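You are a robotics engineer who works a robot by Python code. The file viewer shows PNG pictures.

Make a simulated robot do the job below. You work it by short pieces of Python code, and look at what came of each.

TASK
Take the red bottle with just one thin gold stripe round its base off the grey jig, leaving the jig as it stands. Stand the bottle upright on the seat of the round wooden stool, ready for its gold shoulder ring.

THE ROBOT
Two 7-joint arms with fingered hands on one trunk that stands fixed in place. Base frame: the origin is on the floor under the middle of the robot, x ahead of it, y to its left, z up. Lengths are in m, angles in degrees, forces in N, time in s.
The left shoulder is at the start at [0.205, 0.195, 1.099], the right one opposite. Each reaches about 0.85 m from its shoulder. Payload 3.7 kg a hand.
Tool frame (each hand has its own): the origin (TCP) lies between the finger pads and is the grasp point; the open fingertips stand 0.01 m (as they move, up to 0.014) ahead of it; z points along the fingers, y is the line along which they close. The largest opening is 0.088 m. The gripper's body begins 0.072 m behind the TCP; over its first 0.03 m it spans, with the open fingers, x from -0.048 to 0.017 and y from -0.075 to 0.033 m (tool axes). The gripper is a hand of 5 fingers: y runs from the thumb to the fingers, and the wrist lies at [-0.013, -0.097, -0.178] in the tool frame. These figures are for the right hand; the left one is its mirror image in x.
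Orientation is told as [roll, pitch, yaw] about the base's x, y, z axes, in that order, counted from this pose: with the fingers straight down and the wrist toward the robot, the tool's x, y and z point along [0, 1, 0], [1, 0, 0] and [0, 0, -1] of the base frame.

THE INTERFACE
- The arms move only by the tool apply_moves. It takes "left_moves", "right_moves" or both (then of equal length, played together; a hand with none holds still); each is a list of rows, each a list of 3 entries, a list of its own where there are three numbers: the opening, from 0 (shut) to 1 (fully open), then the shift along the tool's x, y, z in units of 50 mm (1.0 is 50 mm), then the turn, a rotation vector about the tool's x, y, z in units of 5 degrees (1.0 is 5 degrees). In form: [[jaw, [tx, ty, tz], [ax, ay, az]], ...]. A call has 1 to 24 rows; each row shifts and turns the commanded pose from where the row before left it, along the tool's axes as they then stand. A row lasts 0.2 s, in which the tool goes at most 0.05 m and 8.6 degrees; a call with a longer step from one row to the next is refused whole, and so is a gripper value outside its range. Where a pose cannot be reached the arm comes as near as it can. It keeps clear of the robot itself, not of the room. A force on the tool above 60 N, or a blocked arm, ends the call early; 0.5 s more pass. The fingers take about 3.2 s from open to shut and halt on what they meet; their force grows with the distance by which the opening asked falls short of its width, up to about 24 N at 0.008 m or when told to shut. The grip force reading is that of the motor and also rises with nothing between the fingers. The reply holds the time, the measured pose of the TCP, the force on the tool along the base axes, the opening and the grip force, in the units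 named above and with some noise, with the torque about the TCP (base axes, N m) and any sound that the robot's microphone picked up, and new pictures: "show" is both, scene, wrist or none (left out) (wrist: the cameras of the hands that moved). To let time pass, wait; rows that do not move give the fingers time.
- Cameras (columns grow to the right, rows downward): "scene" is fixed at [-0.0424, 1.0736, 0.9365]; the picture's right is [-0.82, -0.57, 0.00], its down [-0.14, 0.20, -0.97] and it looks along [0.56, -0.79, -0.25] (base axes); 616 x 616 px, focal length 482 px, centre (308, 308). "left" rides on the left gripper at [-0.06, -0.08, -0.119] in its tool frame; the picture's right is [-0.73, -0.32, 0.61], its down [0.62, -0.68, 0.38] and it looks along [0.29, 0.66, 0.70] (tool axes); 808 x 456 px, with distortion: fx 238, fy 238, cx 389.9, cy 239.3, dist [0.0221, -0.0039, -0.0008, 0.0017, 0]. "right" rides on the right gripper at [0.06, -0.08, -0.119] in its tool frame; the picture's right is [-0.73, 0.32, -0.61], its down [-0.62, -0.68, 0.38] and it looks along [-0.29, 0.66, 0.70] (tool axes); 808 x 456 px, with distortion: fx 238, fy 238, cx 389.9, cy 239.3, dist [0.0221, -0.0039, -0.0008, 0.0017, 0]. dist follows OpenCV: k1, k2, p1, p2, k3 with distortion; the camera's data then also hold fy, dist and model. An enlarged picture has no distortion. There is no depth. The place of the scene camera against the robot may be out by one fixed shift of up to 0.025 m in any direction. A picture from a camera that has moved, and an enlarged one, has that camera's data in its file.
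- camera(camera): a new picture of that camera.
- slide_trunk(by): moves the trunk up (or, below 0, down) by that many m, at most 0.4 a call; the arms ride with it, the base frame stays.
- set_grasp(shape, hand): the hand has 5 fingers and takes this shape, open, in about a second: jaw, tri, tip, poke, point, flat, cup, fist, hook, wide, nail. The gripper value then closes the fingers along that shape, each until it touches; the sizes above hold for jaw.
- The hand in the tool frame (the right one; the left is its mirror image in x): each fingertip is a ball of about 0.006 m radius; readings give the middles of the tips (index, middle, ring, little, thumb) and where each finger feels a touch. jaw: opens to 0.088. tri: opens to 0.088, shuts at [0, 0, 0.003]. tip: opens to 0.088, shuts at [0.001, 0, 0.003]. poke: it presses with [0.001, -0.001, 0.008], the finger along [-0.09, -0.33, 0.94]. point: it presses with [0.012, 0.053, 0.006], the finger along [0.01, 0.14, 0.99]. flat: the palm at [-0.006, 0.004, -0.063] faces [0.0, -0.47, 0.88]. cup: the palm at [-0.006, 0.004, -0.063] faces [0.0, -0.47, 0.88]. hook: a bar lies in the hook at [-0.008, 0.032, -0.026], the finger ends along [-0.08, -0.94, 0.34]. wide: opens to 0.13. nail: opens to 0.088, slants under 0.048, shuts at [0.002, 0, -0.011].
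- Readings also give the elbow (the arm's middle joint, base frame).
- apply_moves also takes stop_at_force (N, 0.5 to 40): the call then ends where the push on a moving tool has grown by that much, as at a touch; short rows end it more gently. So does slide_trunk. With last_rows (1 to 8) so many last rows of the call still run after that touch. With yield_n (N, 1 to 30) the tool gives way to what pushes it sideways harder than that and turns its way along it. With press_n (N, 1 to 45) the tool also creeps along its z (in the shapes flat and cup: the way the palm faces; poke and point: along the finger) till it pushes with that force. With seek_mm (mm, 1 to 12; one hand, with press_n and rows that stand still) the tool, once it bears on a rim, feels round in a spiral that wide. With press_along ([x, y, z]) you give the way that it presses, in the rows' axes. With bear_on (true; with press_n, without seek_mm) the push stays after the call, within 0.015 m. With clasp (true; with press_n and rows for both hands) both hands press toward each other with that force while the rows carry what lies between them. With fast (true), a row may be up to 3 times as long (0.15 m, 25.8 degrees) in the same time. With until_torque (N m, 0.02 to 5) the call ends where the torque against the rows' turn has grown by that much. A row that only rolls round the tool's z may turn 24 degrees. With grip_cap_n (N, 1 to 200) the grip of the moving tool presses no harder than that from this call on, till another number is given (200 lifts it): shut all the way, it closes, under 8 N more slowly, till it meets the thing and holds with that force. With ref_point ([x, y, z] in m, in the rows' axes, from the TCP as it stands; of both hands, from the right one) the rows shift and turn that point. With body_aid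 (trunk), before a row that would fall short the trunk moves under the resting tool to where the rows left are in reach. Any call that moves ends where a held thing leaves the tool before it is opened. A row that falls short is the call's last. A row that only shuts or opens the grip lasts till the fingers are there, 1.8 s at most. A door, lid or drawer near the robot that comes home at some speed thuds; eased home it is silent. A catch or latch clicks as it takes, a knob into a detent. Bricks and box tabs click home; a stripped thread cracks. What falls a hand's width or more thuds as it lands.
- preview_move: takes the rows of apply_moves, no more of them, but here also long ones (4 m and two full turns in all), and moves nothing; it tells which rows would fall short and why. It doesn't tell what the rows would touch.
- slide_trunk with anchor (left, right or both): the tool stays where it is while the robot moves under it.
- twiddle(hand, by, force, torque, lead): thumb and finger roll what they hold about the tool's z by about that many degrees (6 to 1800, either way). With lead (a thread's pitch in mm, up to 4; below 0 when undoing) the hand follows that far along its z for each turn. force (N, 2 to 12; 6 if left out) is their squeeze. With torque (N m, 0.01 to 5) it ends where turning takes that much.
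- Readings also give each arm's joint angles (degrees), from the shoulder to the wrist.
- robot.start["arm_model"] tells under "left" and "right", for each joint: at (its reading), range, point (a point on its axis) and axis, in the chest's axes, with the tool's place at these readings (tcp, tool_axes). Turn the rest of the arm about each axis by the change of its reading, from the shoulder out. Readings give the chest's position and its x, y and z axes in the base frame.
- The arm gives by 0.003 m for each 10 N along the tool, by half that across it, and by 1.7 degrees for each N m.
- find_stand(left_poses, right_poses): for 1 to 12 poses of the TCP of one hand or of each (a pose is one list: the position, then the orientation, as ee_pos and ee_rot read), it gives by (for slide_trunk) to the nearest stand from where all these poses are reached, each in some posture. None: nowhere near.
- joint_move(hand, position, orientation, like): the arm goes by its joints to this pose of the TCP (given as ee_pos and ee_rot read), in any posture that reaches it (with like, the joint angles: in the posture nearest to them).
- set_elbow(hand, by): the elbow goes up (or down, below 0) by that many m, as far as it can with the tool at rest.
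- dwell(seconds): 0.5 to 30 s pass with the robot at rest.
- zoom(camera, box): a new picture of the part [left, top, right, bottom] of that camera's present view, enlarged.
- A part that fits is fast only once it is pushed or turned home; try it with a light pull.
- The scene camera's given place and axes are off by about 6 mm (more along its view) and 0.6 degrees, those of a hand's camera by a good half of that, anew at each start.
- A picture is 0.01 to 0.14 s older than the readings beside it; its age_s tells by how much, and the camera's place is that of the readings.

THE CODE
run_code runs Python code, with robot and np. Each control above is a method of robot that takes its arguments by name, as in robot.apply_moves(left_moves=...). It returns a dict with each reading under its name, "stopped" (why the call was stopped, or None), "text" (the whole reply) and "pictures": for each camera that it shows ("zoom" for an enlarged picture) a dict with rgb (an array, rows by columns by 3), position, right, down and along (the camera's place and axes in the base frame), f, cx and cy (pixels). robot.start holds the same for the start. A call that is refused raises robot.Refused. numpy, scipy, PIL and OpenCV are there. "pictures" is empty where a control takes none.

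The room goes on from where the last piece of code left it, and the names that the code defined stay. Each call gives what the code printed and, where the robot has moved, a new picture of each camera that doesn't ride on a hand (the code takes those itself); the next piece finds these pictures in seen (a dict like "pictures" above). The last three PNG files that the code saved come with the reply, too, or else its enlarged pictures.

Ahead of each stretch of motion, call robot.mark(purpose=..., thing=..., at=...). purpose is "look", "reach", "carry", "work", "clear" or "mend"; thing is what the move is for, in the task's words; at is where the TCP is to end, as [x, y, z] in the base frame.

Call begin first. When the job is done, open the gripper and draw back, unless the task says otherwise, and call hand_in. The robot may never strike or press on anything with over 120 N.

Request:
begin()

```text
The code runs in /workdir/runs/start0.
time_s: 0.0
left_ee_pos: [0.3203, 0.4543, 1.0946]
left_ee_rot: [-0.1, 0.0, 0.1]
left_wrist_force: [-1.3, 0.7, 0.1]
left_wrist_torque: [-0.01, -0.01, 0.02]
left_gripper_width: 0.0877
left_grip_force: 0.1
left_shape: jaw
left_fingertips: [[-0.0048, 0.0485, 0.0023], [0.0095, 0.0505, 0.0031], [0.0231, 0.0503, 0.0003], [0.0362, 0.048, -0.0155], [-0.0002, -0.0498, 0.001]]
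left_joint angles: [-13.2, 57.5, 112.8, 130.1, 106.7, -115.2, 10.5]
left_elbow: [0.0865, 0.4914, 0.9973]
right_ee_pos: [0.6073, 0.0147, 1.1052]
right_ee_rot: [0.0, 0.0, 0.0]
right_wrist_force: [0.6, 0.9, 0.9]
right_wrist_torque: [0.03, 0.01, 0.02]
right_gripper_width: 0.0879
right_grip_force: 0.2
right_shape: jaw
right_fingertips: [[0.005, 0.0484, 0.0017], [-0.009, 0.0507, 0.0034], [-0.0238, 0.0493, 0.0004], [-0.0364, 0.0481, -0.0165], [-0.001, -0.05, 0.0013]]
right_joint angles: [145.0, 23.6, -81.6, 112.2, -100.6, 97.3, -93.1]
right_elbow: [0.4943, -0.3001, 1.227]
trunk travel left (down, up): [-0.124, 0.291]
chest position: [0.1877, -0.0001, 1.1095]
chest axes: [[0.851, -0.0002, -0.5251], [0.0002, 1.0, 0.0], [0.5251, -0.0001, 0.851]]
at 0 s; pictures: scene
```

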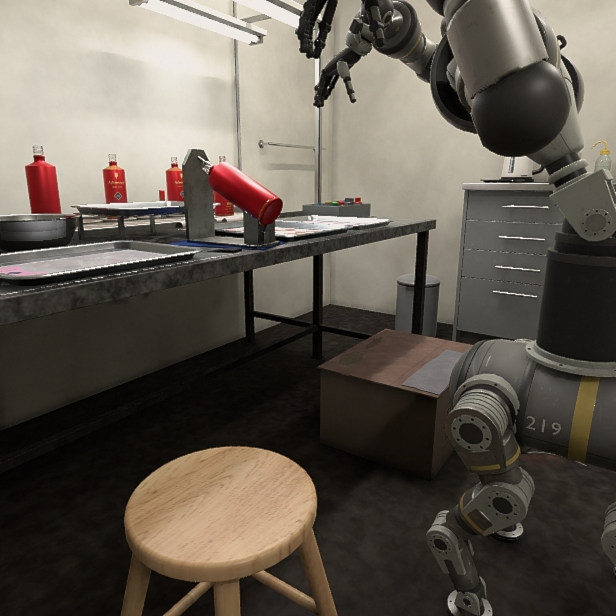

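```python
from PIL import Image
import json
def save(p,name): Image.fromarray(p['rgb']).save(name)
def cam(p): return {k:(np.round(v,4).tolist() if not isinstance(v,str) else v) for k,v in p.items() if k!='rgb'}
print(robot.start.keys())
print(robot.start['arm_model'])
print(cam(robot.start['pictures']['scene']))
r=robot.zoom(camera='scene',box=[170,130,300,260]); z1=r['pictures']['zoom']; save(z1,'z1.png'); print(cam(z1))
l0=robot.camera(camera='left')['pictures']['left']; save(l0,'l0.png'); print(cam(l0))
r0=robot.camera(camera='right')['pictures']['right']; save(r0,'r0.png'); print(cam(r0))
```

```text
dict_keys(['stopped', 'text', 'time_s', 'left_ee_pos', 'left_ee_rot', 'left_wrist_force', 'left_wrist_torque', 'left_gripper_width', 'left_grip_force', 'left_shape', 'left_fingertips', 'left_joint angles', 'left_elbow', 'right_ee_pos', 'right_ee_rot', 'right_wrist_force', 'right_wrist_torque', 'right_gripper_width', 'right_grip_force', 'right_shape', 'right_fingertips', 'right_joint angles', 'right_elbow', 'trunk travel left (down, up)', 'chest position', 'chest axes', 'pictures', 'arm_model'])
{'left': {'at': [-13.23, 57.54, 112.76, 130.13, 106.7, -115.17, 10.53], 'range': [[-66.0, 170.0], [-23.0, 147.0], [-147.0, 147.0], [2.0, 144.0], [-164.0, 164.0], [-115.0, 115.0], [-172.0, 172.0]], 'point': [[0.02, 0.125, 0.0], [0.02, 0.195, 0.0], [0.0077, 0.2792, -0.0522], [-0.0268, 0.4906, -0.1485], [-0.0406, 0.5033, -0.0475], [-0.0558, 0.4687, 0.158], [-0.0046, 0.4687, 0.138]], 'axis': [[0.0, -1.0, 0.0], [0.9734, 0.0, -0.2289], [0.1229, -0.8437, 0.5225], [0.9724, 0.2077, 0.1067], [0.0726, 0.1654, -0.9835], [-0.0669, -0.9831, -0.1703], [-0.9315, 0.0004, 0.3637]], 'slides': [False, False, False, False, False, False, False], 'tcp': [0.12, 0.4561, 0.0575], 'tool_axes': [[0.0004, 1.0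, 0.0001], [0.8511, -0.0004, 0.5251], [0.5251, -0.0002, -0.8511]]}, 'right': {'at': [145.01, 23.64, -81.58, 112.16, -100.58, 97.28, -93.06], 'range': [[-66.0, 170.0], [-23.0, 147.0], [-147.0, 147.0], [2.0, 144.0], [-164.0, 164.0], [-115.0, 115.0], [-172.0, 172.0]], 'point': [[0.02, -0.125, 0.0], [0.02, -0.195, 0.0], [0.0725, -0.235, 0.0749], [0.1981, -0.3012, 0.262], [0.2042, -0.2048, 0.2969], [0.1836, 0.0022, 0.3169], [0.2348, 0.0022, 0.2969]], 'axis': [[0.0, -1.0, 0.0], [0.8192, 0.0, -0.5735], [0.5254, -0.4009, 0.7505], [-0.8441, -0.1341, 0.5192], [-0.0986, 0.9905, 0.0956], [-0.3631, 0.0536, -0.9302], [0.9315, -0.0001, -0.3636]], 'slides': [False, False, False, False, False, False, False], 'tcp': [0.3594, 0.0148, 0.2164], 'tool_axes': [[0.0001, 1.0, 0.0002], [0.851, -0.0002, 0.5251], [0.5251, 0.0001, -0.851]]}}
{'position': [-0.0424, 1.0736, 0.9365], 'right': [-0.8194, -0.5732, 0.0], 'down': [-0.1429, 0.2042, -0.9684], 'along': [0.5551, -0.7935, -0.2493], 'f': 482.1, 'cx': 308.0, 'cy': 308.0, 'age_s': 0.083}
{'position': [-0.0424, 1.0736, 0.9365], 'right': [-0.8194, -0.5732, 0.0], 'down': [-0.1429, 0.2042, -0.9684], 'along': [0.5551, -0.7935, -0.2493], 'f': 2284.3, 'cx': 653.9, 'cy': 843.4, 'age_s': 0.083}
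{'position': [0.2413, 0.3955, 1.2135], 'right': [-0.3235, -0.7267, -0.606], 'down': [-0.6819, 0.6231, -0.383], 'along': [0.6559, 0.2893, -0.6971], 'f': 238.0, 'cx': 389.9, 'cy': 239.3, 'fy': 238.0, 'dist': [0.0221, -0.0039, -0.0008, 0.0017, 0.0], 'model': 'radial', 'age_s': 0.047}
{'position': [0.5293, 0.0748, 1.2243], 'right': [0.3218, -0.7268, 0.6067], 'down': [-0.6807, -0.6231, -0.3852], 'along': [0.6581, -0.289, -0.6953], 'f': 238.0, 'cx': 389.9, 'cy': 239.3, 'fy': 238.0, 'dist': [0.0221, -0.0039, -0.0008, 0.0017, 0.0], 'model': 'radial', 'age_s': 0.041}
at 0 s; pictures: z1.png, l0.png, r0.png
```

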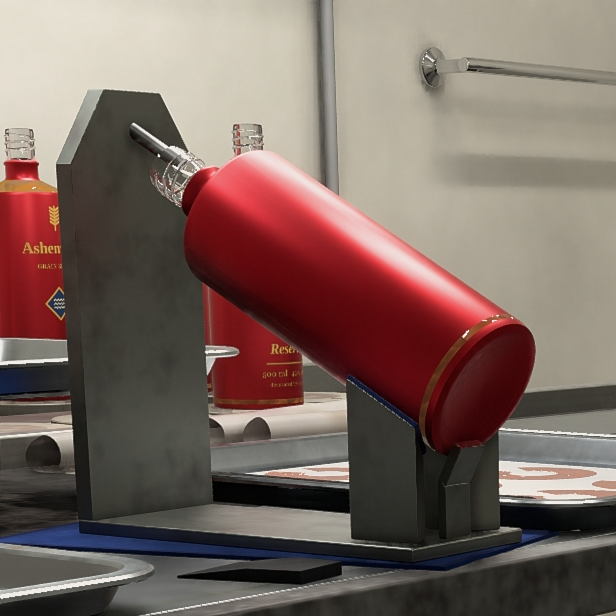

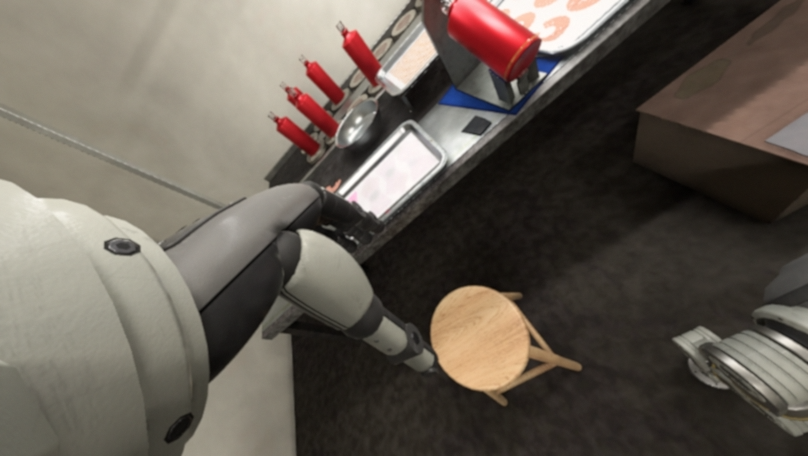

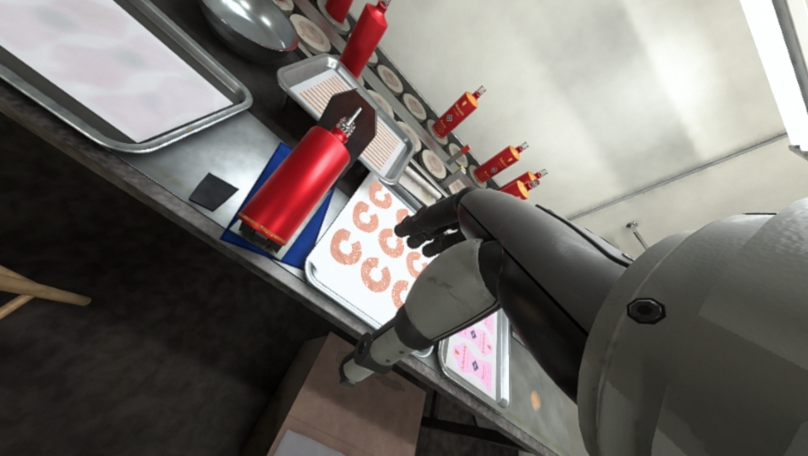

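```python
def zm(c,box,name):
    p=robot.zoom(camera=c,box=box)['pictures']['zoom']; save(p,name); print(name,p['rgb'].shape,cam(p)); return p
z2=zm('scene',[185,140,235,190],'z2.png')
z3=zm('scene',[235,185,300,250],'z3.png')
zr=zm('right',[215,80,395,260],'zr.png')
```

```text
z2.png (616, 616, 3) {'position': [-0.0424, 1.0736, 0.9365], 'right': [-0.8194, -0.5732, 0.0], 'down': [-0.1429, 0.2042, -0.9684], 'along': [0.5551, -0.7935, -0.2493], 'f': 5939.1, 'cx': 1515.4, 'cy': 2069.8, 'age_s': 0.083}
z3.png (616, 616, 3) {'position': [-0.0424, 1.0736, 0.9365], 'right': [-0.8194, -0.5732, 0.0], 'down': [-0.1429, 0.2042, -0.9684], 'along': [0.5551, -0.7935, -0.2493], 'f': 4568.5, 'cx': 691.8, 'cy': 1165.7, 'age_s': 0.083}
zr.png (455, 808, 3) {'position': [0.5293, 0.0748, 1.2243], 'right': [0.3218, -0.7268, 0.6067], 'down': [-0.6807, -0.6231, -0.3852], 'along': [0.6581, -0.289, -0.6953], 'f': 607.8, 'cx': 619.2, 'cy': 402.4, 'age_s': 0.041}
at 0 s; pictures: z2.png, z3.png, zr.png
```

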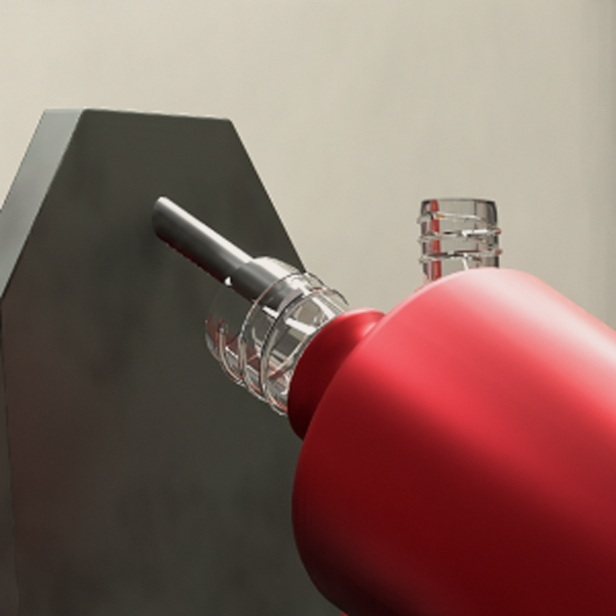

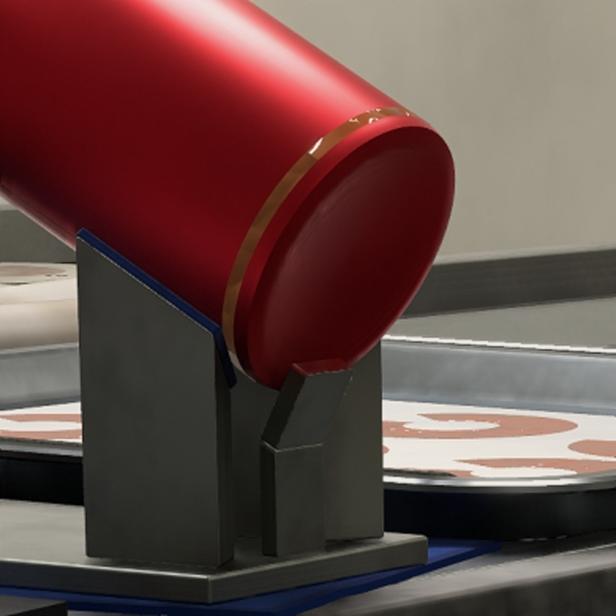

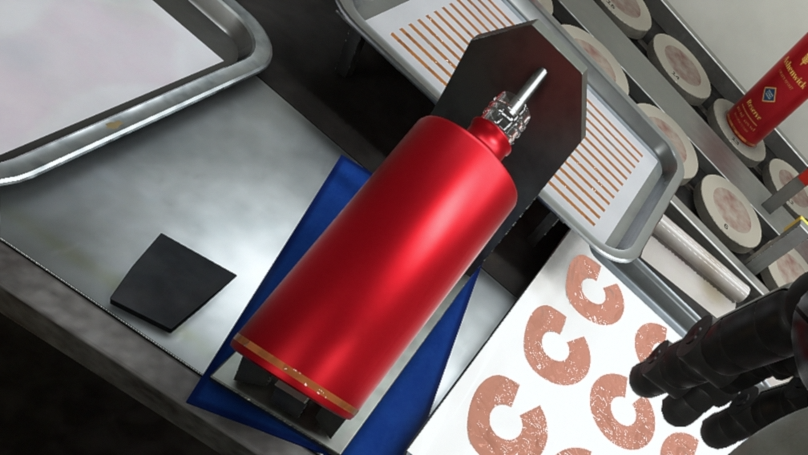

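```python
zl=zm('left',[410,0,570,130],'zl.png')
zs=zm('scene',[110,420,340,616],'zs.png')
zls=zm('left',[415,270,595,420],'zls.png')
```

```text
zl.png (455, 808, 3) {'position': [0.2413, 0.3955, 1.2135], 'right': [-0.3235, -0.7267, -0.606], 'down': [-0.6819, 0.6231, -0.383], 'along': [0.6559, 0.2893, -0.6971], 'f': 851.7, 'cx': 53.1, 'cy': 839.2, 'age_s': 0.047}
zs.png (616, 616, 3) {'position': [-0.0424, 1.0736, 0.9365], 'right': [-0.8194, -0.5732, 0.0], 'down': [-0.1429, 0.2042, -0.9684], 'along': [0.5551, -0.7935, -0.2493], 'f': 1291.1, 'cx': 530.3, 'cy': -208.9, 'age_s': 0.083}
zls.png (455, 808, 3) {'position': [0.2413, 0.3955, 1.2135], 'right': [-0.3235, -0.7267, -0.606], 'down': [-0.6819, 0.6231, -0.383], 'along': [0.6559, 0.2893, -0.6971], 'f': 729.4, 'cx': 57.6, 'cy': -93.2, 'age_s': 0.047}
at 0 s; pictures: zl.png, zs.png, zls.png
```

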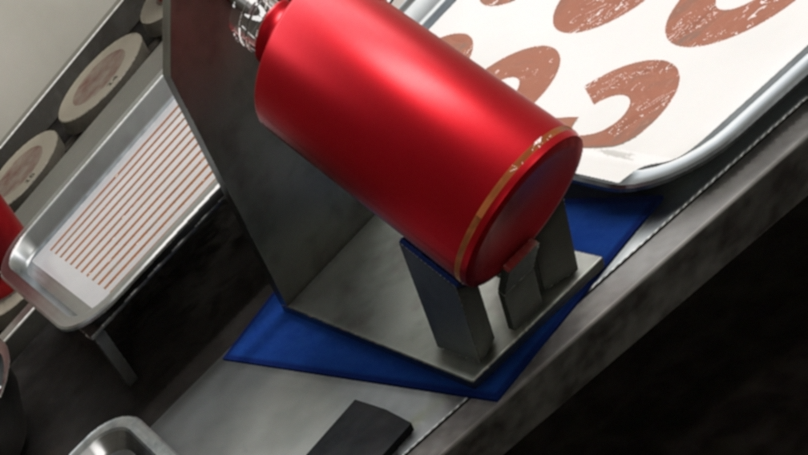

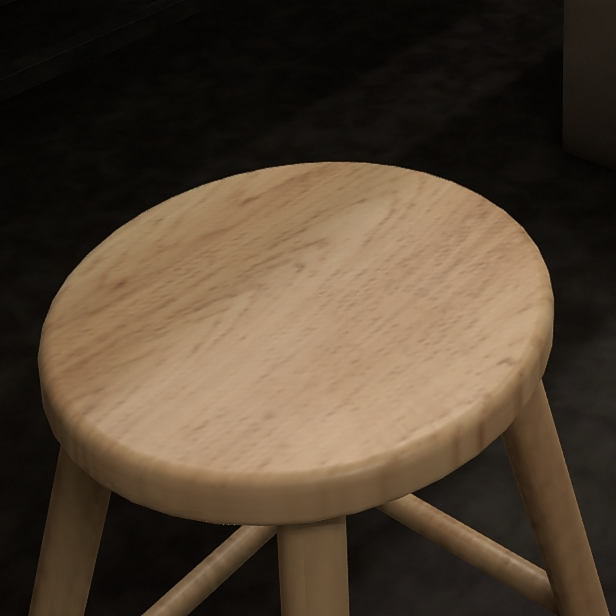

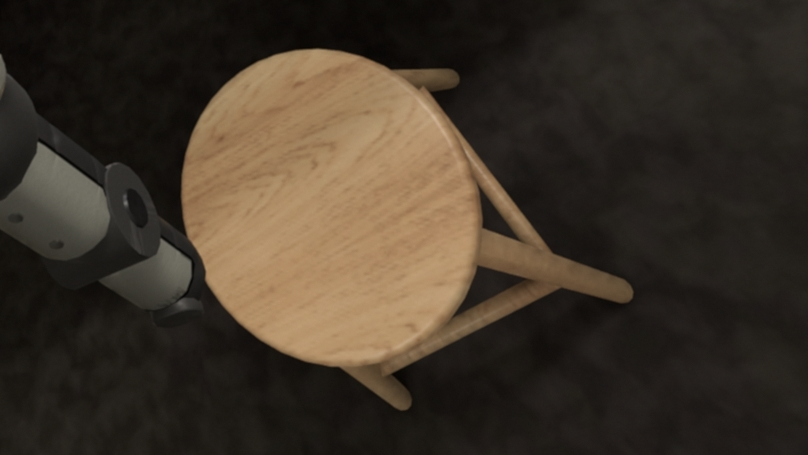

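```python
import cv2
from scipy.spatial.transform import Rotation as Rot
from scipy.optimize import least_squares
def ray(p,u,v):
    if 'dist' in p and p.get('dist') is not None:
        K=np.array([[p['f'],0,p['cx']],[0,p.get('fy',p['f']),p['cy']],[0,0,1]])
        x,y=cv2.undistortPoints(np.array([[[u,v]]],float),K,np.array(p['dist'],float))[0,0]
    else: x=(u-p['cx'])/p['f']; y=(v-p['cy'])/p['f']
    d=x*np.array(p['right'])+y*np.array(p['down'])+np.array(p['along'])
    return np.array(p['position'],float),d/np.linalg.norm(d)
def proj(p,P):
    P=np.atleast_2d(P)-np.array(p['position'])
    c=np.stack([P@np.array(p['right']),P@np.array(p['down']),P@np.array(p['along'])],1)
    if 'dist' in p and p.get('dist') is not None:
        K=np.array([[p['f'],0,p['cx']],[0,p.get('fy',p['f']),p['cy']],[0,0,1]])
        return cv2.projectPoints(c,np.zeros(3),np.zeros(3),K,np.array(p['dist'],float))[0][:,0]
    return np.stack([p['cx']+p['f']*c[:,0]/c[:,2],p['cy']+p['f']*c[:,1]/c[:,2]],1)
def tri(*obs):
    A=np.zeros((3,3));b=np.zeros(3);rs=[]
    for p,u,v in obs:
        o,d=ray(p,u,v);M=np.eye(3)-np.outer(d,d);A+=M;b+=M@o;rs.append((o,M))
    X=np.linalg.solve(A,b)
    return np.round(X,4),[round(float(np.linalg.norm(M@(X-o))),4) for o,M in rs]
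print('pin root',tri((z2,163,218),(zr,543,73)))
print('top L',tri((z2,84,110),(zr,531,25)))
print('top R',tri((z2,230,119),(zr,581,73)))
print('chamf L',tri((z1,72,165),(zr,473,38),(zl,170,77)))
print('base NL',tri((z1,414,549),(zr,212,377),(zl,474,381)), tri((zr,212,377),(zl,474,381)))
print('base NR',tri((z1,521,530),(zl,602,257)))
print('base FL',tri((z1,92,521),(zl,287,305)))
print('stop TL',tri((z3,306,376),(zl,511,272)))
print('stop TR',tri((z3,352,371),(zl,539,243)))
print('bottom c',tri((z3,352,258),(zl,525,211)))
print('mouth c',tri((z2,255,318),(zr,511,108)))
print('stool',tri((zs,297,312),(zls,325,203)))
```

```text
pin root (array([0.9559, 0.1405, 0.9937]), [0.0126, 0.0126])
top L (array([0.9539, 0.1633, 1.0138]), [0.0129, 0.0129])
top R (array([0.9554, 0.1202, 1.0148]), [0.0127, 0.0127])
chamf L (array([0.9499, 0.1881, 0.9704]), [0.0171, 0.006, 0.0112])
base NL (array([0.7256, 0.1721, 0.7814]), [0.014, 0.0067, 0.0086]) (array([0.7261, 0.1683, 0.7697]), [0.0004, 0.0004])
base NR (array([0.7263, 0.0849, 0.7867]), [0.0105, 0.0105])
base FL (array([0.9488, 0.1907, 0.7833]), [0.0133, 0.0133])
stop TL (array([0.7191, 0.1423, 0.8337]), [0.0115, 0.0115])
stop TR (array([0.7203, 0.1224, 0.834 ]), [0.0111, 0.0111])
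bottom c (array([0.7134, 0.1299, 0.8635]), [0.0113, 0.0113])
mouth c (array([0.9281, 0.141 , 0.973 ]), [0.0125, 0.0125])
stool (array([0.4404, 0.6017, 0.4423]), [0.0139, 0.0139])
at 0 s; pictures: none, as the robot has not moved
```

```python
obs={'pin':[('s',z2,163,218),('r',zr,543,73)],
'topL':[('s',z2,84,110),('r',zr,531,25)],
'topR':[('s',z2,230,119),('r',zr,581,73)],
'chL':[('s',z1,72,165),('r',zr,473,38),('l',zl,170,77)],
'bNL':[('s',z1,414,549),('r',zr,212,377),('l',zl,474,381)],
'bNR':[('s',z1,521,530),('l',zl,602,257)],
'bFL':[('s',z1,92,521),('l',zl,287,305)],
'sTL':[('s',z3,306,376),('l',zl,511,272)],
'sTR':[('s',z3,352,371),('l',zl,539,243)],
'bot':[('s',z3,352,258),('l',zl,525,211)],
'cradle':[('s',z3,78,235),('l',zl,401,243)],
'mouth':[('s',z2,255,318),('r',zr,511,108)],
'clothN':[('s',z1,446,570),('r',zr,187,402),('l',zl,498,400)],
'clothF':[('r',zr,343,155),('l',zl,224,359)],
'clothR':[('s',z1,556,534),('l',zl,662,197)],
'sq1':[('s',z1,342,561),('r',zr,170,329),('l',zl,411,423)],
'stool':[('s',zs,297,312),('l',zls,325,203)]}
def adj(p,d):
    q=dict(p);R=Rot.from_rotvec(d[3:]).as_matrix()
    q['position']=np.array(p['position'])+d[:3]
    for k in('right','down','along'): q[k]=R@np.array(p[k])
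    return q
names=list(obs)
X0=np.array([tri(*[o[1:] for o in obs[n]])[0] for n in names])
ci={'s':0,'l':1,'r':2}
def res(x):
    D=x[:18].reshape(3,6);X=x[18:].reshape(-1,3);r=[]
    for n,P in zip(names,X):
        for c,p,u,v in obs[n]:
            e=(proj(adj(p,D[ci[c]]),P)[0]-[u,v])/p['f']
            r+=list(e/(0.012 if n=='stool' else (0.001 if c=='s' else 0.003)))
    r+=list(D[0,:3]/0.015)+list(D[0,3:]/0.007)
    for i in(1,2): r+=list(D[i,:3]/0.0025)+list(D[i,3:]/0.004)
    return np.array(r)
s=least_squares(res,np.r_[np.zeros(18),X0.ravel()])
D=s.x[:18].reshape(3,6);print(np.round(D,4),s.cost)
PT=dict(zip(names,s.x[18:].reshape(-1,3)))
for n in names: print(n,np.round(PT[n],4))
```

```text
[[-0.0007 -0.0147 -0.0129  0.0037  0.0038 -0.003 ]
 [-0.0007  0.0003  0.0011 -0.0005 -0.002   0.0005]
 [ 0.0007  0.0001 -0.0008 -0.0004  0.0004 -0.0005]] 3.967760844696214
pin [0.9513 0.1343 0.9832]
topL [0.9485 0.157  1.0035]
topR [0.9506 0.1141 1.0042]
chL [0.9476 0.184  0.9643]
bNL [0.7259 0.168  0.7717]
bNR [0.7328 0.0704 0.7714]
bFL [0.9512 0.1815 0.772 ]
sTL [0.7246 0.1297 0.8199]
sTR [0.7263 0.109  0.8198]
bot [0.7195 0.1164 0.8497]
cradle [0.7752 0.1597 0.8556]
mouth [0.9242 0.1349 0.9622]
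clothN [0.7054 0.1678 0.7629]
clothF [0.974  0.2404 0.7644]
clothR [0.7474 0.0191 0.7628]
sq1 [0.7382 0.2087 0.7692]
stool [0.4348 0.5986 0.4359]
at 0 s; pictures: none, as the robot has not moved
```

```python
Z1,Z2,Z3,ZS=[adj(p,D[0]) for p in (z1,z2,z3,zs)]
ZL,ZLS=[adj(p,D[1]) for p in (zl,zls)]
ZR=adj(zr,D[2])
def redmask(p):
    a=p['rgb'].astype(float)
    return ((a[...,0]>1.35*a[...,1]+6)&(a[...,0]>1.25*a[...,2]+6)&(a[...,2]>a[...,1]-7)).astype(np.uint8)
ims=[]
for p in (z1,zl,zr):
    m=redmask(p);im=p['rgb'].copy()
    cs,_=cv2.findContours(m,cv2.RETR_EXTERNAL,cv2.CHAIN_APPROX_NONE)
    cv2.drawContours(im,cs,-1,(0,255,0),1);ims.append(im)
for i,im in enumerate(ims): Image.fromarray(im).resize((im.shape[1]*3//2,im.shape[0]*3//2)).save(f'm{i}.png')
```

```text
at 0 s; pictures: m0.png, m1.png, m2.png
```

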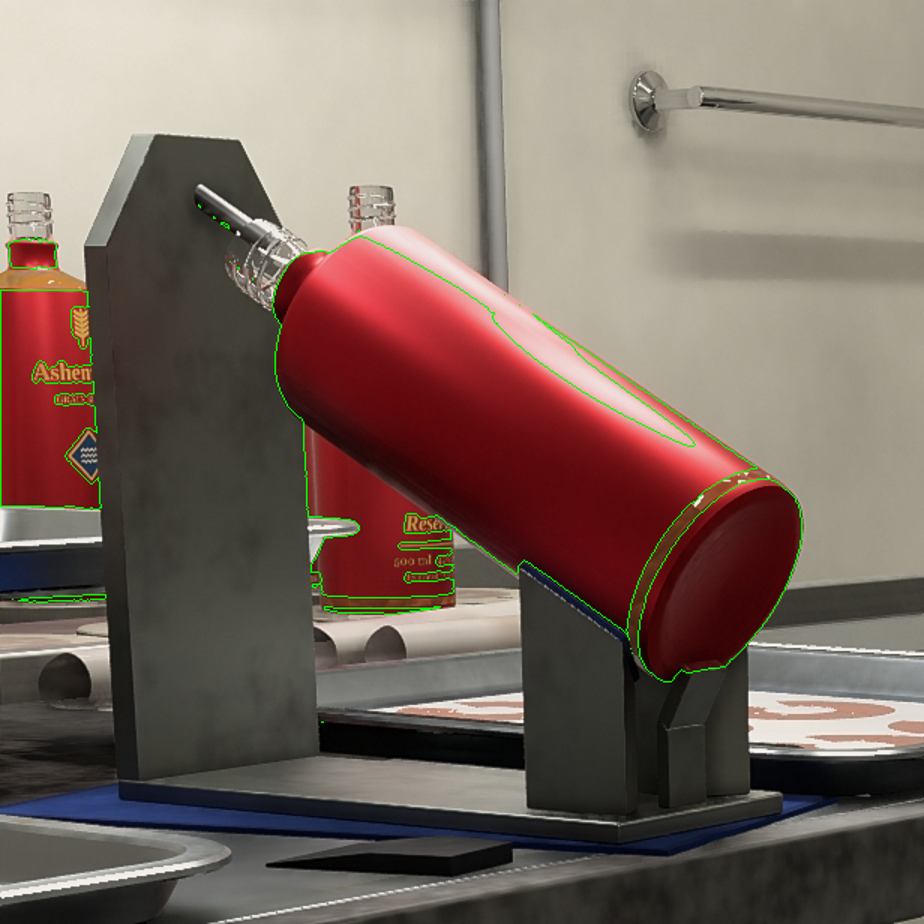

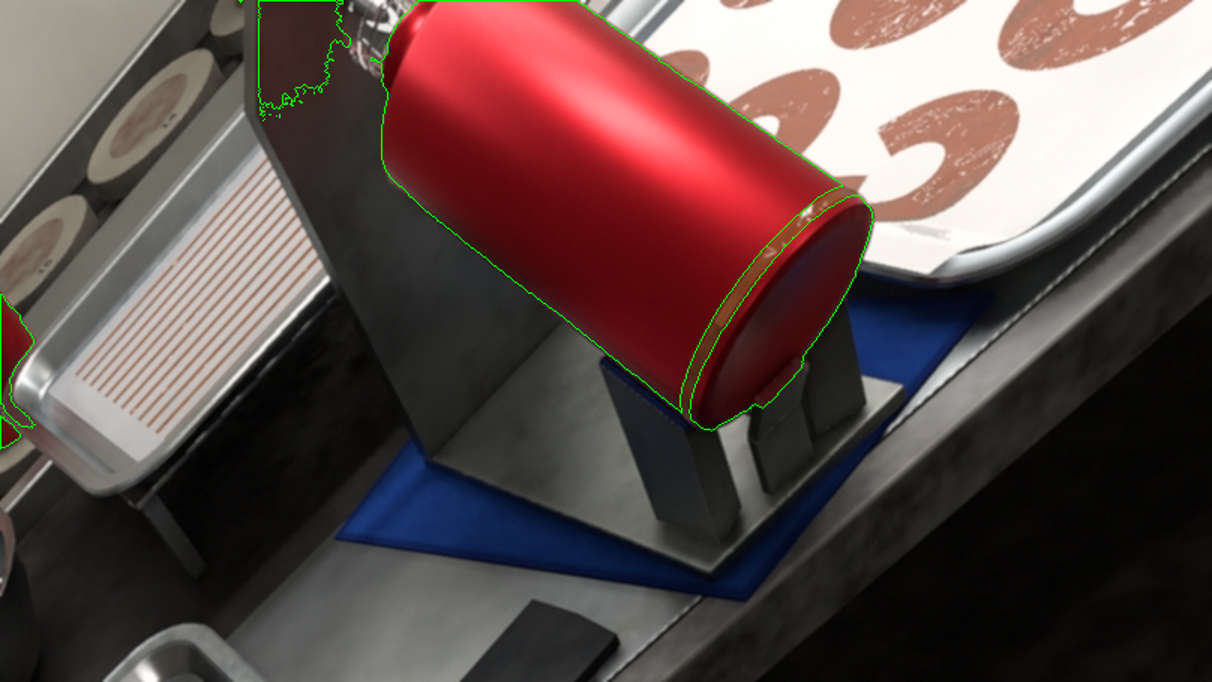

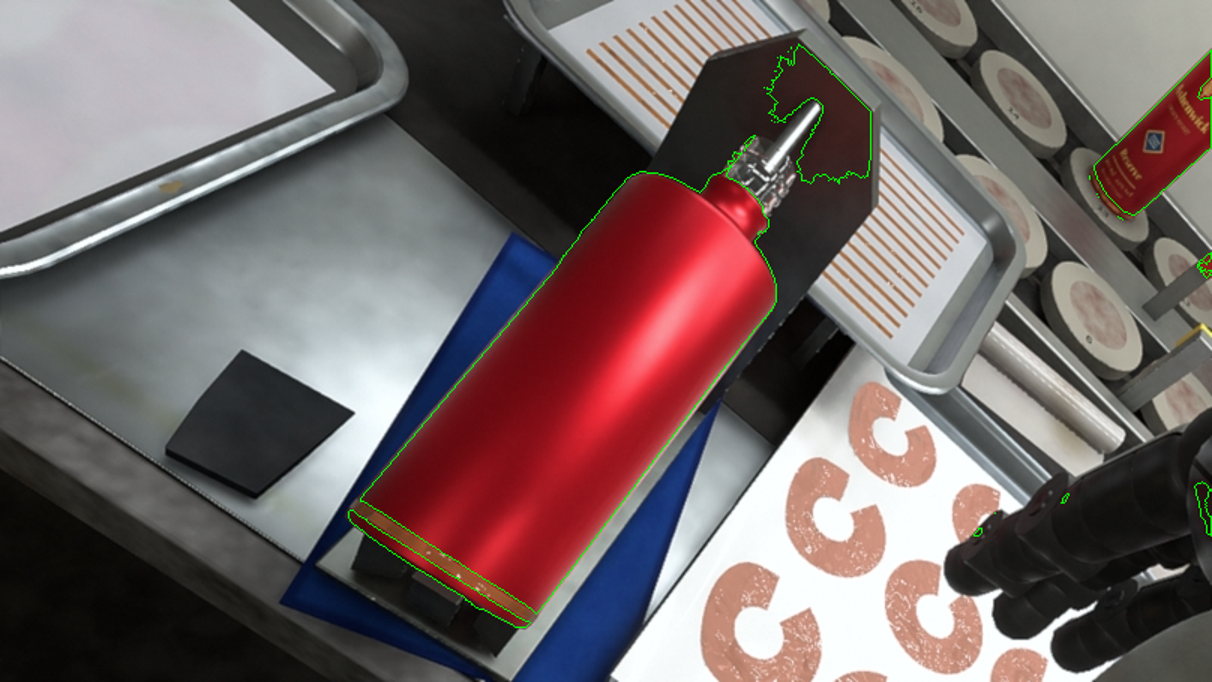

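```python
sil=[('s',z1,[(430,240),(540,317),(650,394),(755,467),(330,440),(420,505),(516,574)]),
('l',zl,[(585,4),(700,86),(840,185),(400,187),(540,299),(680,409)]),
('r',zr,[(361,500),(480,358),(615,192),(537,613),(650,472),(765,321)])]
# upper edge of stripe (towards the neck)
stripe=[('s',z1,[(628,620),(640,580),(665,535),(700,494),(735,473)]),('l',zl,[(682,395),(697,345),(735,282),(780,226),(820,193)]),('r',zr,[(380,511),(440,549),(500,587)])]
def axis(az,el): return np.array([np.cos(el)*np.cos(az),np.cos(el)*np.sin(az),np.sin(el)])
def res2(x):
    r=list(res(x[6:]));D=x[6:24].reshape(3,6)
    B=x[:3];a=axis(x[3],x[4]);R=x[5]
    for c,p,pts in sil:
        for u,v in pts:
            o,d=ray(adj(p,D[ci[c]]),u/1.5,v/1.5);n=np.cross(d,a);n/=np.linalg.norm(n)
            r.append((abs(n@(B-o))-R)/0.0006)
    e1=np.cross(a,[0,0,1]);e1/=np.linalg.norm(e1);e2=np.cross(e1,a);t=np.linspace(0,2*np.pi,720)
    C=B+R*(np.outer(np.cos(t),e1)+np.outer(np.sin(t),e2))
    for c,p,pts in stripe:
        q=adj(p,D[ci[c]]);vis=((C-B)*(q['position']-C)).sum(1)>-0.002
        uv=proj(q,C[vis])
        for u,v in pts:
            r.append(np.linalg.norm(uv-[u/1.5,v/1.5],axis=1).min()/1.5)
    return np.array(r)
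s2=least_squares(res2,np.r_[0.728,0.118,0.855,0.06,0.5,0.037,s.x],diff_step=None)
B=s2.x[:3];a=axis(*s2.x[3:5]);Rb=s2.x[5];D=s2.x[6:24].reshape(3,6);PT=dict(zip(names,s2.x[24:].reshape(-1,3)))
print(B,np.degrees(s2.x[3:5]),Rb,s2.cost);print(np.round(D,4))
e1=np.cross([0,0,1],a);e1/=np.linalg.norm(e1);e2=np.cross(a,e1)
for n in names: print(n,np.round(PT[n],4),np.round([(PT[n]-B)@k for k in (a,e1,e2)],4))
Z1,Z2,Z3,ZS=[adj(p,D[0]) for p in (z1,z2,z3,zs)]
ZL,ZLS=[adj(p,D[1]) for p in (zl,zls)]
ZR=adj(zr,D[2])
def circ(c,r,u,v,n=90):
    t=np.linspace(0,2*np.pi,n);return c+r*(np.outer(np.cos(t),u)+np.outer(np.sin(t),v))
def draw(p,curves,name,sc=1.5):
    im=cv2.resize(p['rgb'],None,fx=sc,fy=sc,interpolation=cv2.INTER_CUBIC)
    for C in curves:
        cv2.polylines(im,[np.round(proj(p,C)*sc*16).astype(np.int32)],False,(0,255,0),1,cv2.LINE_AA,4)
    Image.fromarray(im).save(name)
cv=[circ(B+a*s_,r_,e1,e2) for s_,r_ in [(-0.01,Rb-0.003),(0,Rb),(0.165,Rb),(0.197,0.0145),(0.222,0.0135)]]
draw(Z2,cv,'a.png');draw(Z3,cv,'b.png');draw(ZR,cv,'c.png')
```

```text
[0.72431925 0.12003893 0.85681914] [ 3.85257423 28.88282703] 0.0390641109756122 16.03582254294251
[[ 0.007  -0.0156 -0.0108  0.0033  0.0035 -0.0083]
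 [-0.0014 -0.0002  0.0011 -0.0017 -0.0028  0.0014]
 [ 0.0012  0.0006 -0.0008  0.0004  0.0014 -0.0001]]
pin [0.9471 0.1346 0.9854] [ 0.2576 -0.0005  0.0047]
topL [0.9446 0.157  1.0056] [0.2664 0.0221 0.0229]
topR [0.9464 0.1145 1.0063] [ 0.2659 -0.0205  0.0241]
chL [0.9439 0.1842 0.9664] [ 0.2485  0.0492 -0.0119]
bNL [0.7243 0.1683 0.7749] [-0.0368  0.0482 -0.0732]
bNR [0.7299 0.072  0.775 ] [-0.0374 -0.0484 -0.0728]
bFL [0.9459 0.1827 0.7759] [ 0.1582  0.0476 -0.1797]
sTL [0.722  0.131  0.8231] [-0.0176  0.0111 -0.0287]
sTR [0.7236 0.1103 0.8231] [-0.0175 -0.0097 -0.0289]
bot [0.7169 0.1177 0.8527] [-0.0086 -0.0018  0.    ]
cradle [0.7722 0.1608 0.8586] [ 0.0451  0.0375 -0.0228]
mouth [0.9205 0.1352 0.9646] [ 0.2243  0.0019 -0.0007]
clothN [0.704  0.1681 0.7662] [-0.0587  0.0493 -0.0711]
clothF [0.9716 0.2406 0.7665] [ 0.1795  0.1036 -0.2022]
clothR [0.7442 0.021  0.7666] [-0.032  -0.1002 -0.0854]
sq1 [0.7366 0.2088 0.7725] [-0.0248  0.0877 -0.0827]
stool [0.4348 0.5972 0.441 ] [-0.4257  0.4955 -0.24  ]
at 0 s; pictures: a.png, b.png, c.png
```

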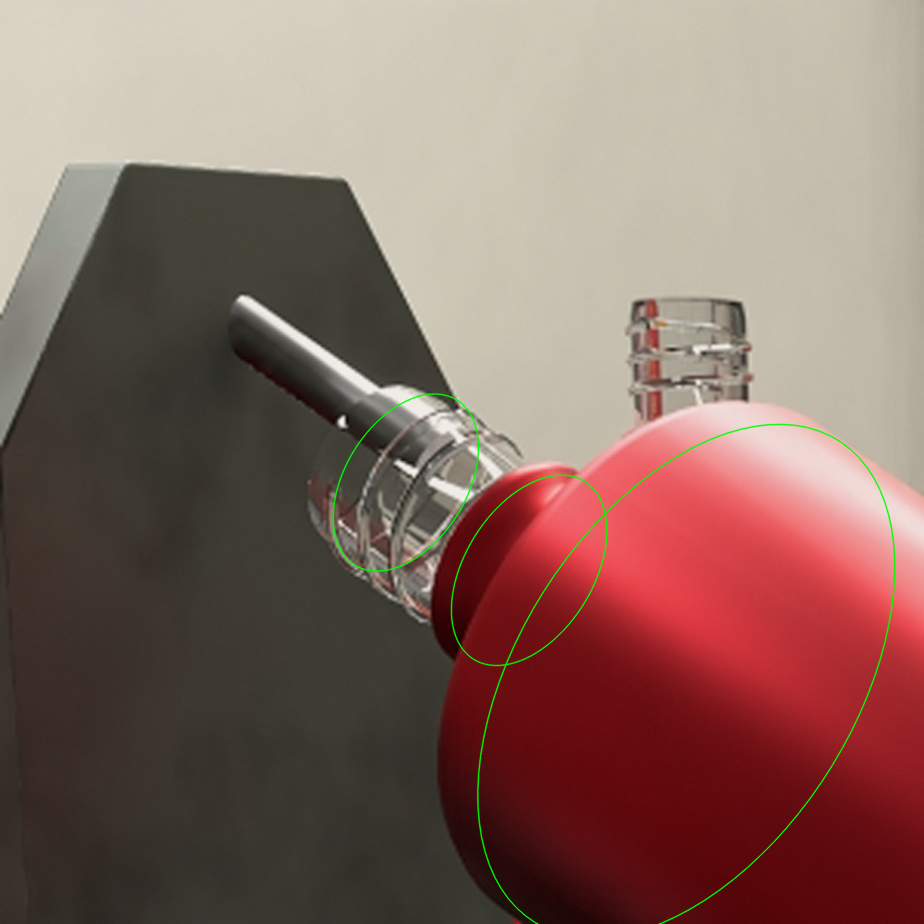

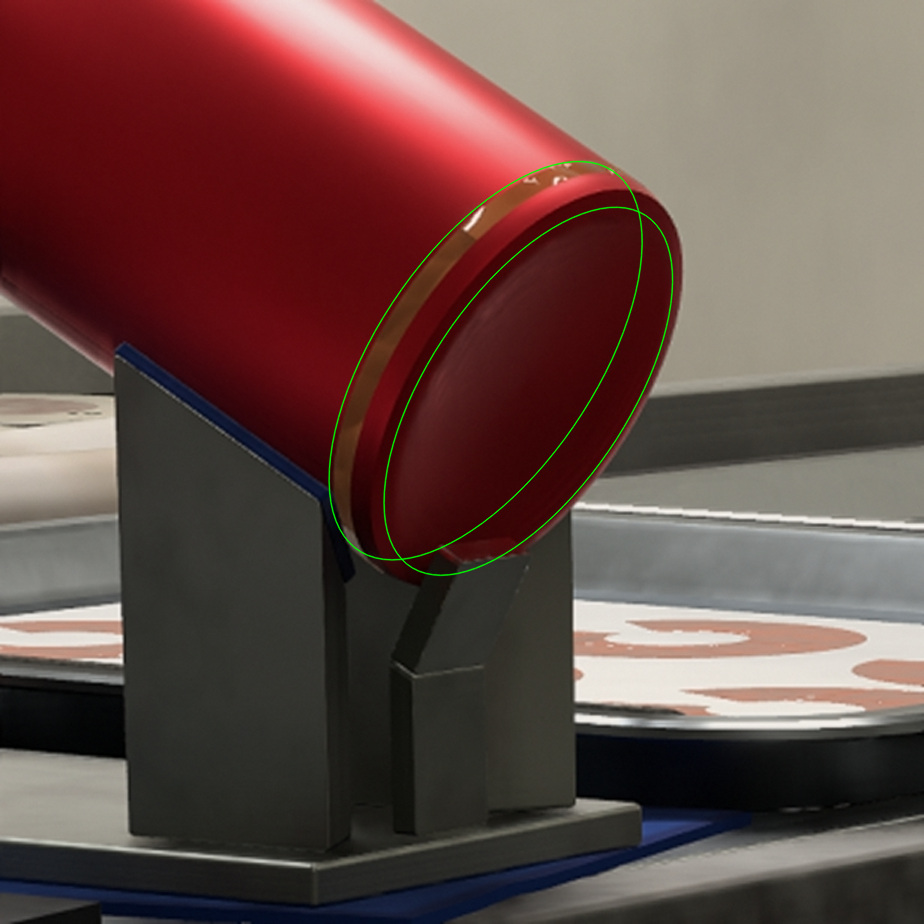

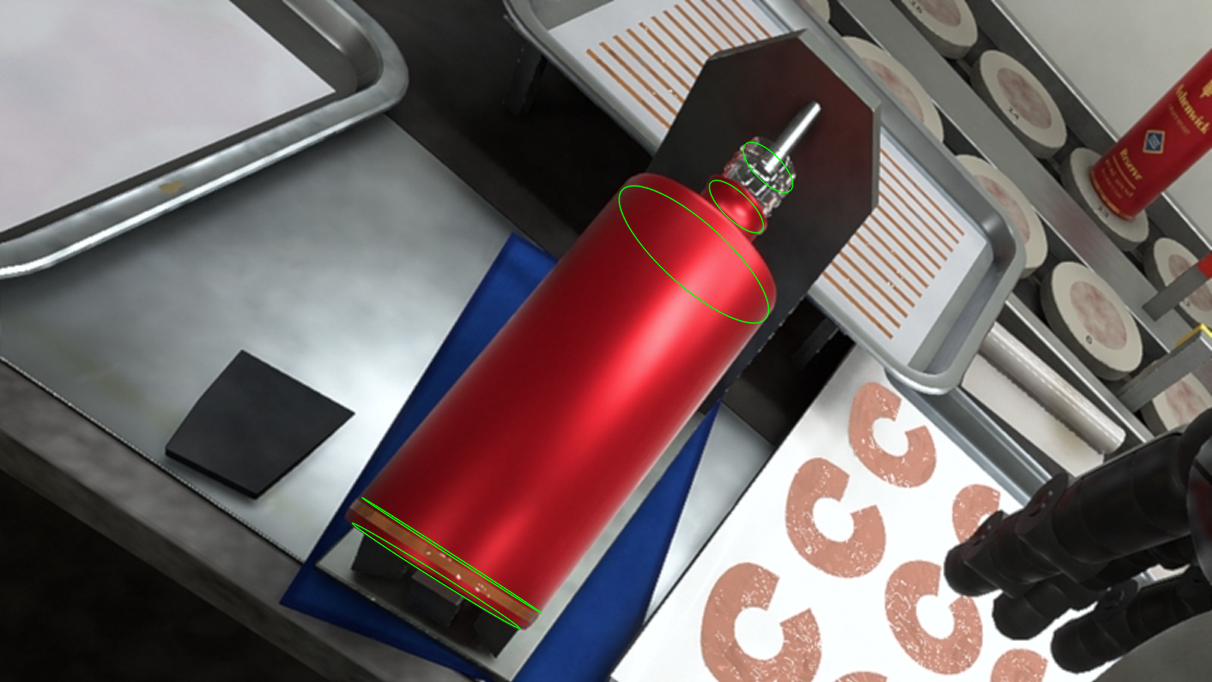

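```python
zh=zm('scene',[290,15,390,115],'zh.png')
R0=np.array([[0,1,0],[1,0,0],[0,0,-1.]]).T
def Rof(rpy): return Rot.from_euler('xyz',rpy,degrees=True).as_matrix()@R0
def rpyof(R): return Rot.from_matrix(R@R0.T).as_euler('xyz',degrees=True)
pr=np.array(robot.start['right_ee_pos']);Rr=Rof(robot.start['right_ee_rot'])
cv=[circ(pr+Rr@np.array([0,0,-0.012]),Rb,Rr[:,1],Rr[:,2])]+[circ(pr+Rr@np.array(t),0.006,Rr[:,1],Rr[:,2]) for t in robot.start['right_fingertips']]
draw(adj(zh,D[0]),cv,'zh.png')
zn=zm('right',[325,100,375,145],'zn.png')
zn2=zm('scene',[195,152,220,177],'zn2.png')
```

```text
zh.png (616, 616, 3) {'position': [-0.0424, 1.0736, 0.9365], 'right': [-0.8194, -0.5732, 0.0], 'down': [-0.1429, 0.2042, -0.9684], 'along': [0.5551, -0.7935, -0.2493], 'f': 2969.5, 'cx': 110.9, 'cy': 1804.9, 'age_s': 0.083}
zn.png (455, 808, 3) {'position': [0.5293, 0.0748, 1.2243], 'right': [0.3218, -0.7268, 0.6067], 'down': [-0.6807, -0.6231, -0.3852], 'along': [0.6581, -0.289, -0.6953], 'f': 2443.8, 'cx': 812.5, 'cy': 1418.5, 'age_s': 0.041}
zn2.png (616, 616, 3) {'position': [-0.0424, 1.0736, 0.9365], 'right': [-0.8194, -0.5732, 0.0], 'down': [-0.1429, 0.2042, -0.9684], 'along': [0.5551, -0.7935, -0.2493], 'f': 7713.1, 'cx': 1916.0, 'cy': 2604.0, 'age_s': 0.083}
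at 0 s; pictures: zh.png, zn.png, zn2.png
```

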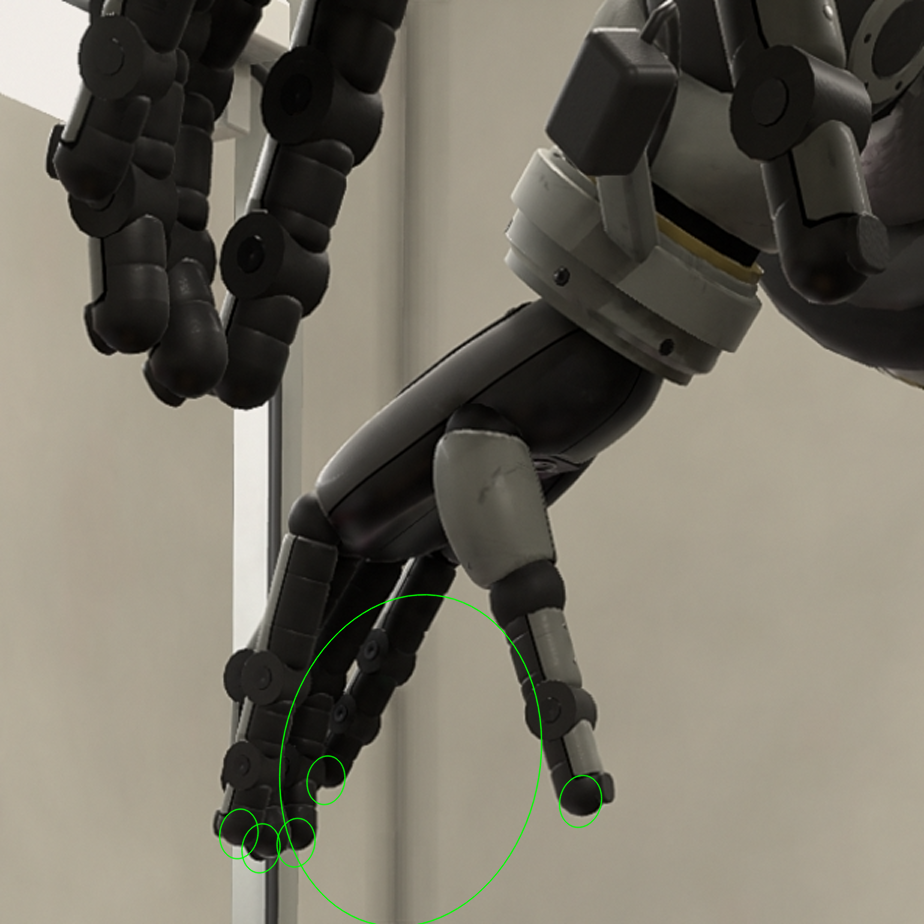

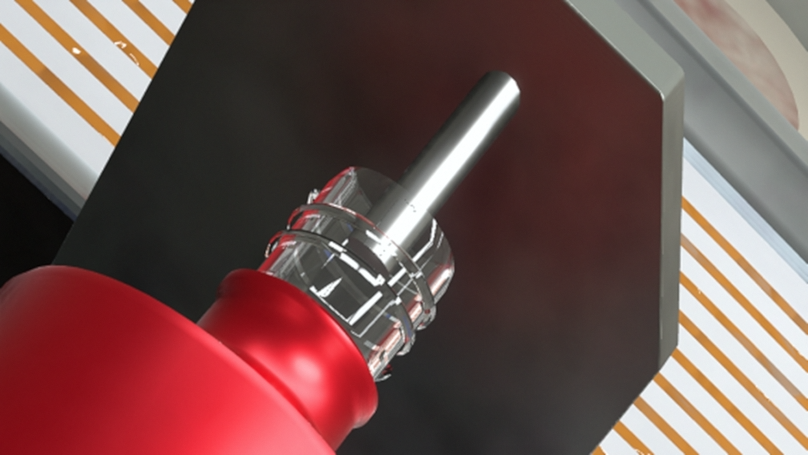

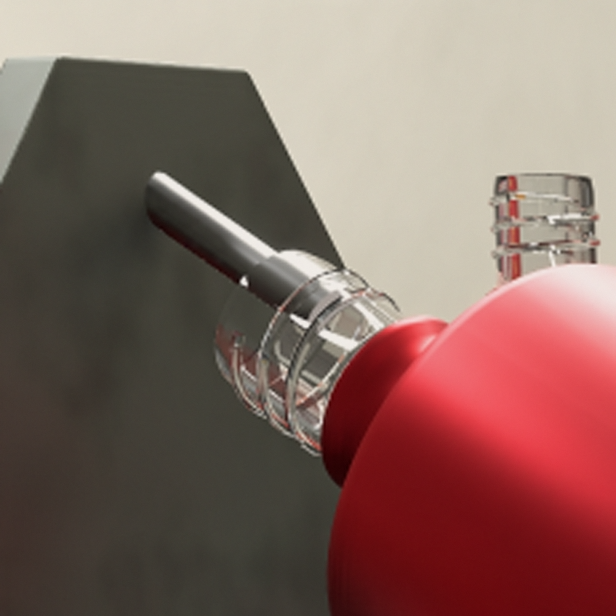

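```python
ZH=adj(zh,D[0])
def onplane(p,u,v,P,n):
    o,d=ray(p,u,v);return o+d*((P-o)@n)/(d@n)
for nm,x_,pts in [('thumb',0,[(581,795),(560,712),(528,597),(480,430)]),('index',0.008,[(238,822),(250,768),(268,678),(315,520)]),('palm',-0.005,[(400,560),(450,545)])]:
    print(nm,[np.round(Rr.T@(onplane(ZH,u/1.5,v/1.5,pr+Rr[:,0]*x_,Rr[:,0])-pr),3).tolist() for u,v in pts])
# stool seat: far silhouette = top edge, near silhouette = bottom edge
top=[(ZS,[(45,320),(80,262),(150,205),(230,175),(330,162),(420,172),(490,202),(535,245)]),(ZLS,[(182,185),(195,125),(235,77),(290,51),(190,240),(235,320),(290,356)])]
bot=[(ZS,[(120,493),(200,520),(270,525),(370,510),(450,473),(500,436)]),(ZLS,[(482,220),(472,160),(440,108),(472,280),(425,352)])]
def res3(x):
    r=[]
    for L,z in((top,x[2]),(bot,x[3])):
        for p,pts in L:
            for u,v in pts:
                P=onplane(p,u,v,np.array([0,0,z]),np.array([0,0,1.]));r.append(np.linalg.norm(P[:2]-x[:2])-x[4])
    return r
s3=least_squares(res3,[0.435,0.6,0.44,0.41,0.15]);print(s3.x,np.round(s3.fun,4))
def pose_grasp(phi,s_=0.10,deep=0.008):
    f=np.radians(phi);z=-(np.cos(f)*e2+np.sin(f)*e1);x=-a;y=np.cross(z,x)
    return B+a*s_+z*deep,np.stack([x,y,z],1)
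def pose_place(psi,c,h,deep=0.008):
    f=np.radians(psi);z=np.array([np.cos(f),np.sin(f),0]);x=np.array([0,0,-1.]);y=np.cross(z,x)
    return np.array([c[0],c[1],h])+z*deep,np.stack([x,y,z],1)
def pl(P): return list(map(float,P[0]))+list(map(float,rpyof(P[1])))
for psi in(-20,0,15,30):
    print(psi,np.round(pl(pose_place(psi,s3.x,0.555)),3),robot.find_stand(left_poses=[pl(pose_grasp(55)),pl(pose_place(psi,s3.x,0.555))])['text'])
```

```text
thumb [[-0.0, -0.051, 0.0], [-0.0, -0.044, -0.02], [-0.0, -0.034, -0.047], [-0.0, -0.02, -0.087]]
index [[0.008, 0.047, -0.001], [0.008, 0.043, -0.013], [0.008, 0.038, -0.034], [0.008, 0.024, -0.07]]
palm [[-0.005, 0.006, -0.061], [-0.005, -0.009, -0.063]]
[0.43989541 0.59634531 0.45324648 0.43251859 0.14473976] [-0.0006 -0.0005  0.0034  0.0023  0.0002 -0.0014 -0.003  -0.0026 -0.0008
  0.0007 -0.0015 -0.0004 -0.0021  0.0006  0.0003 -0.001  -0.0003  0.0002
  0.0011 -0.0004 -0.0004 -0.0009  0.0015  0.0017 -0.0011  0.0051]
-20 [  0.447   0.594   0.555 -90.      0.     70.   ] by: -0.1
0 [  0.448   0.596   0.555 -90.      0.     90.   ] by: -0.1
15 [  0.448   0.598   0.555 -90.      0.    105.   ] by: -0.1
30 [  0.447   0.6     0.555 -90.      0.    120.   ] by: -0.1
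at 0 s; pictures: scene
```

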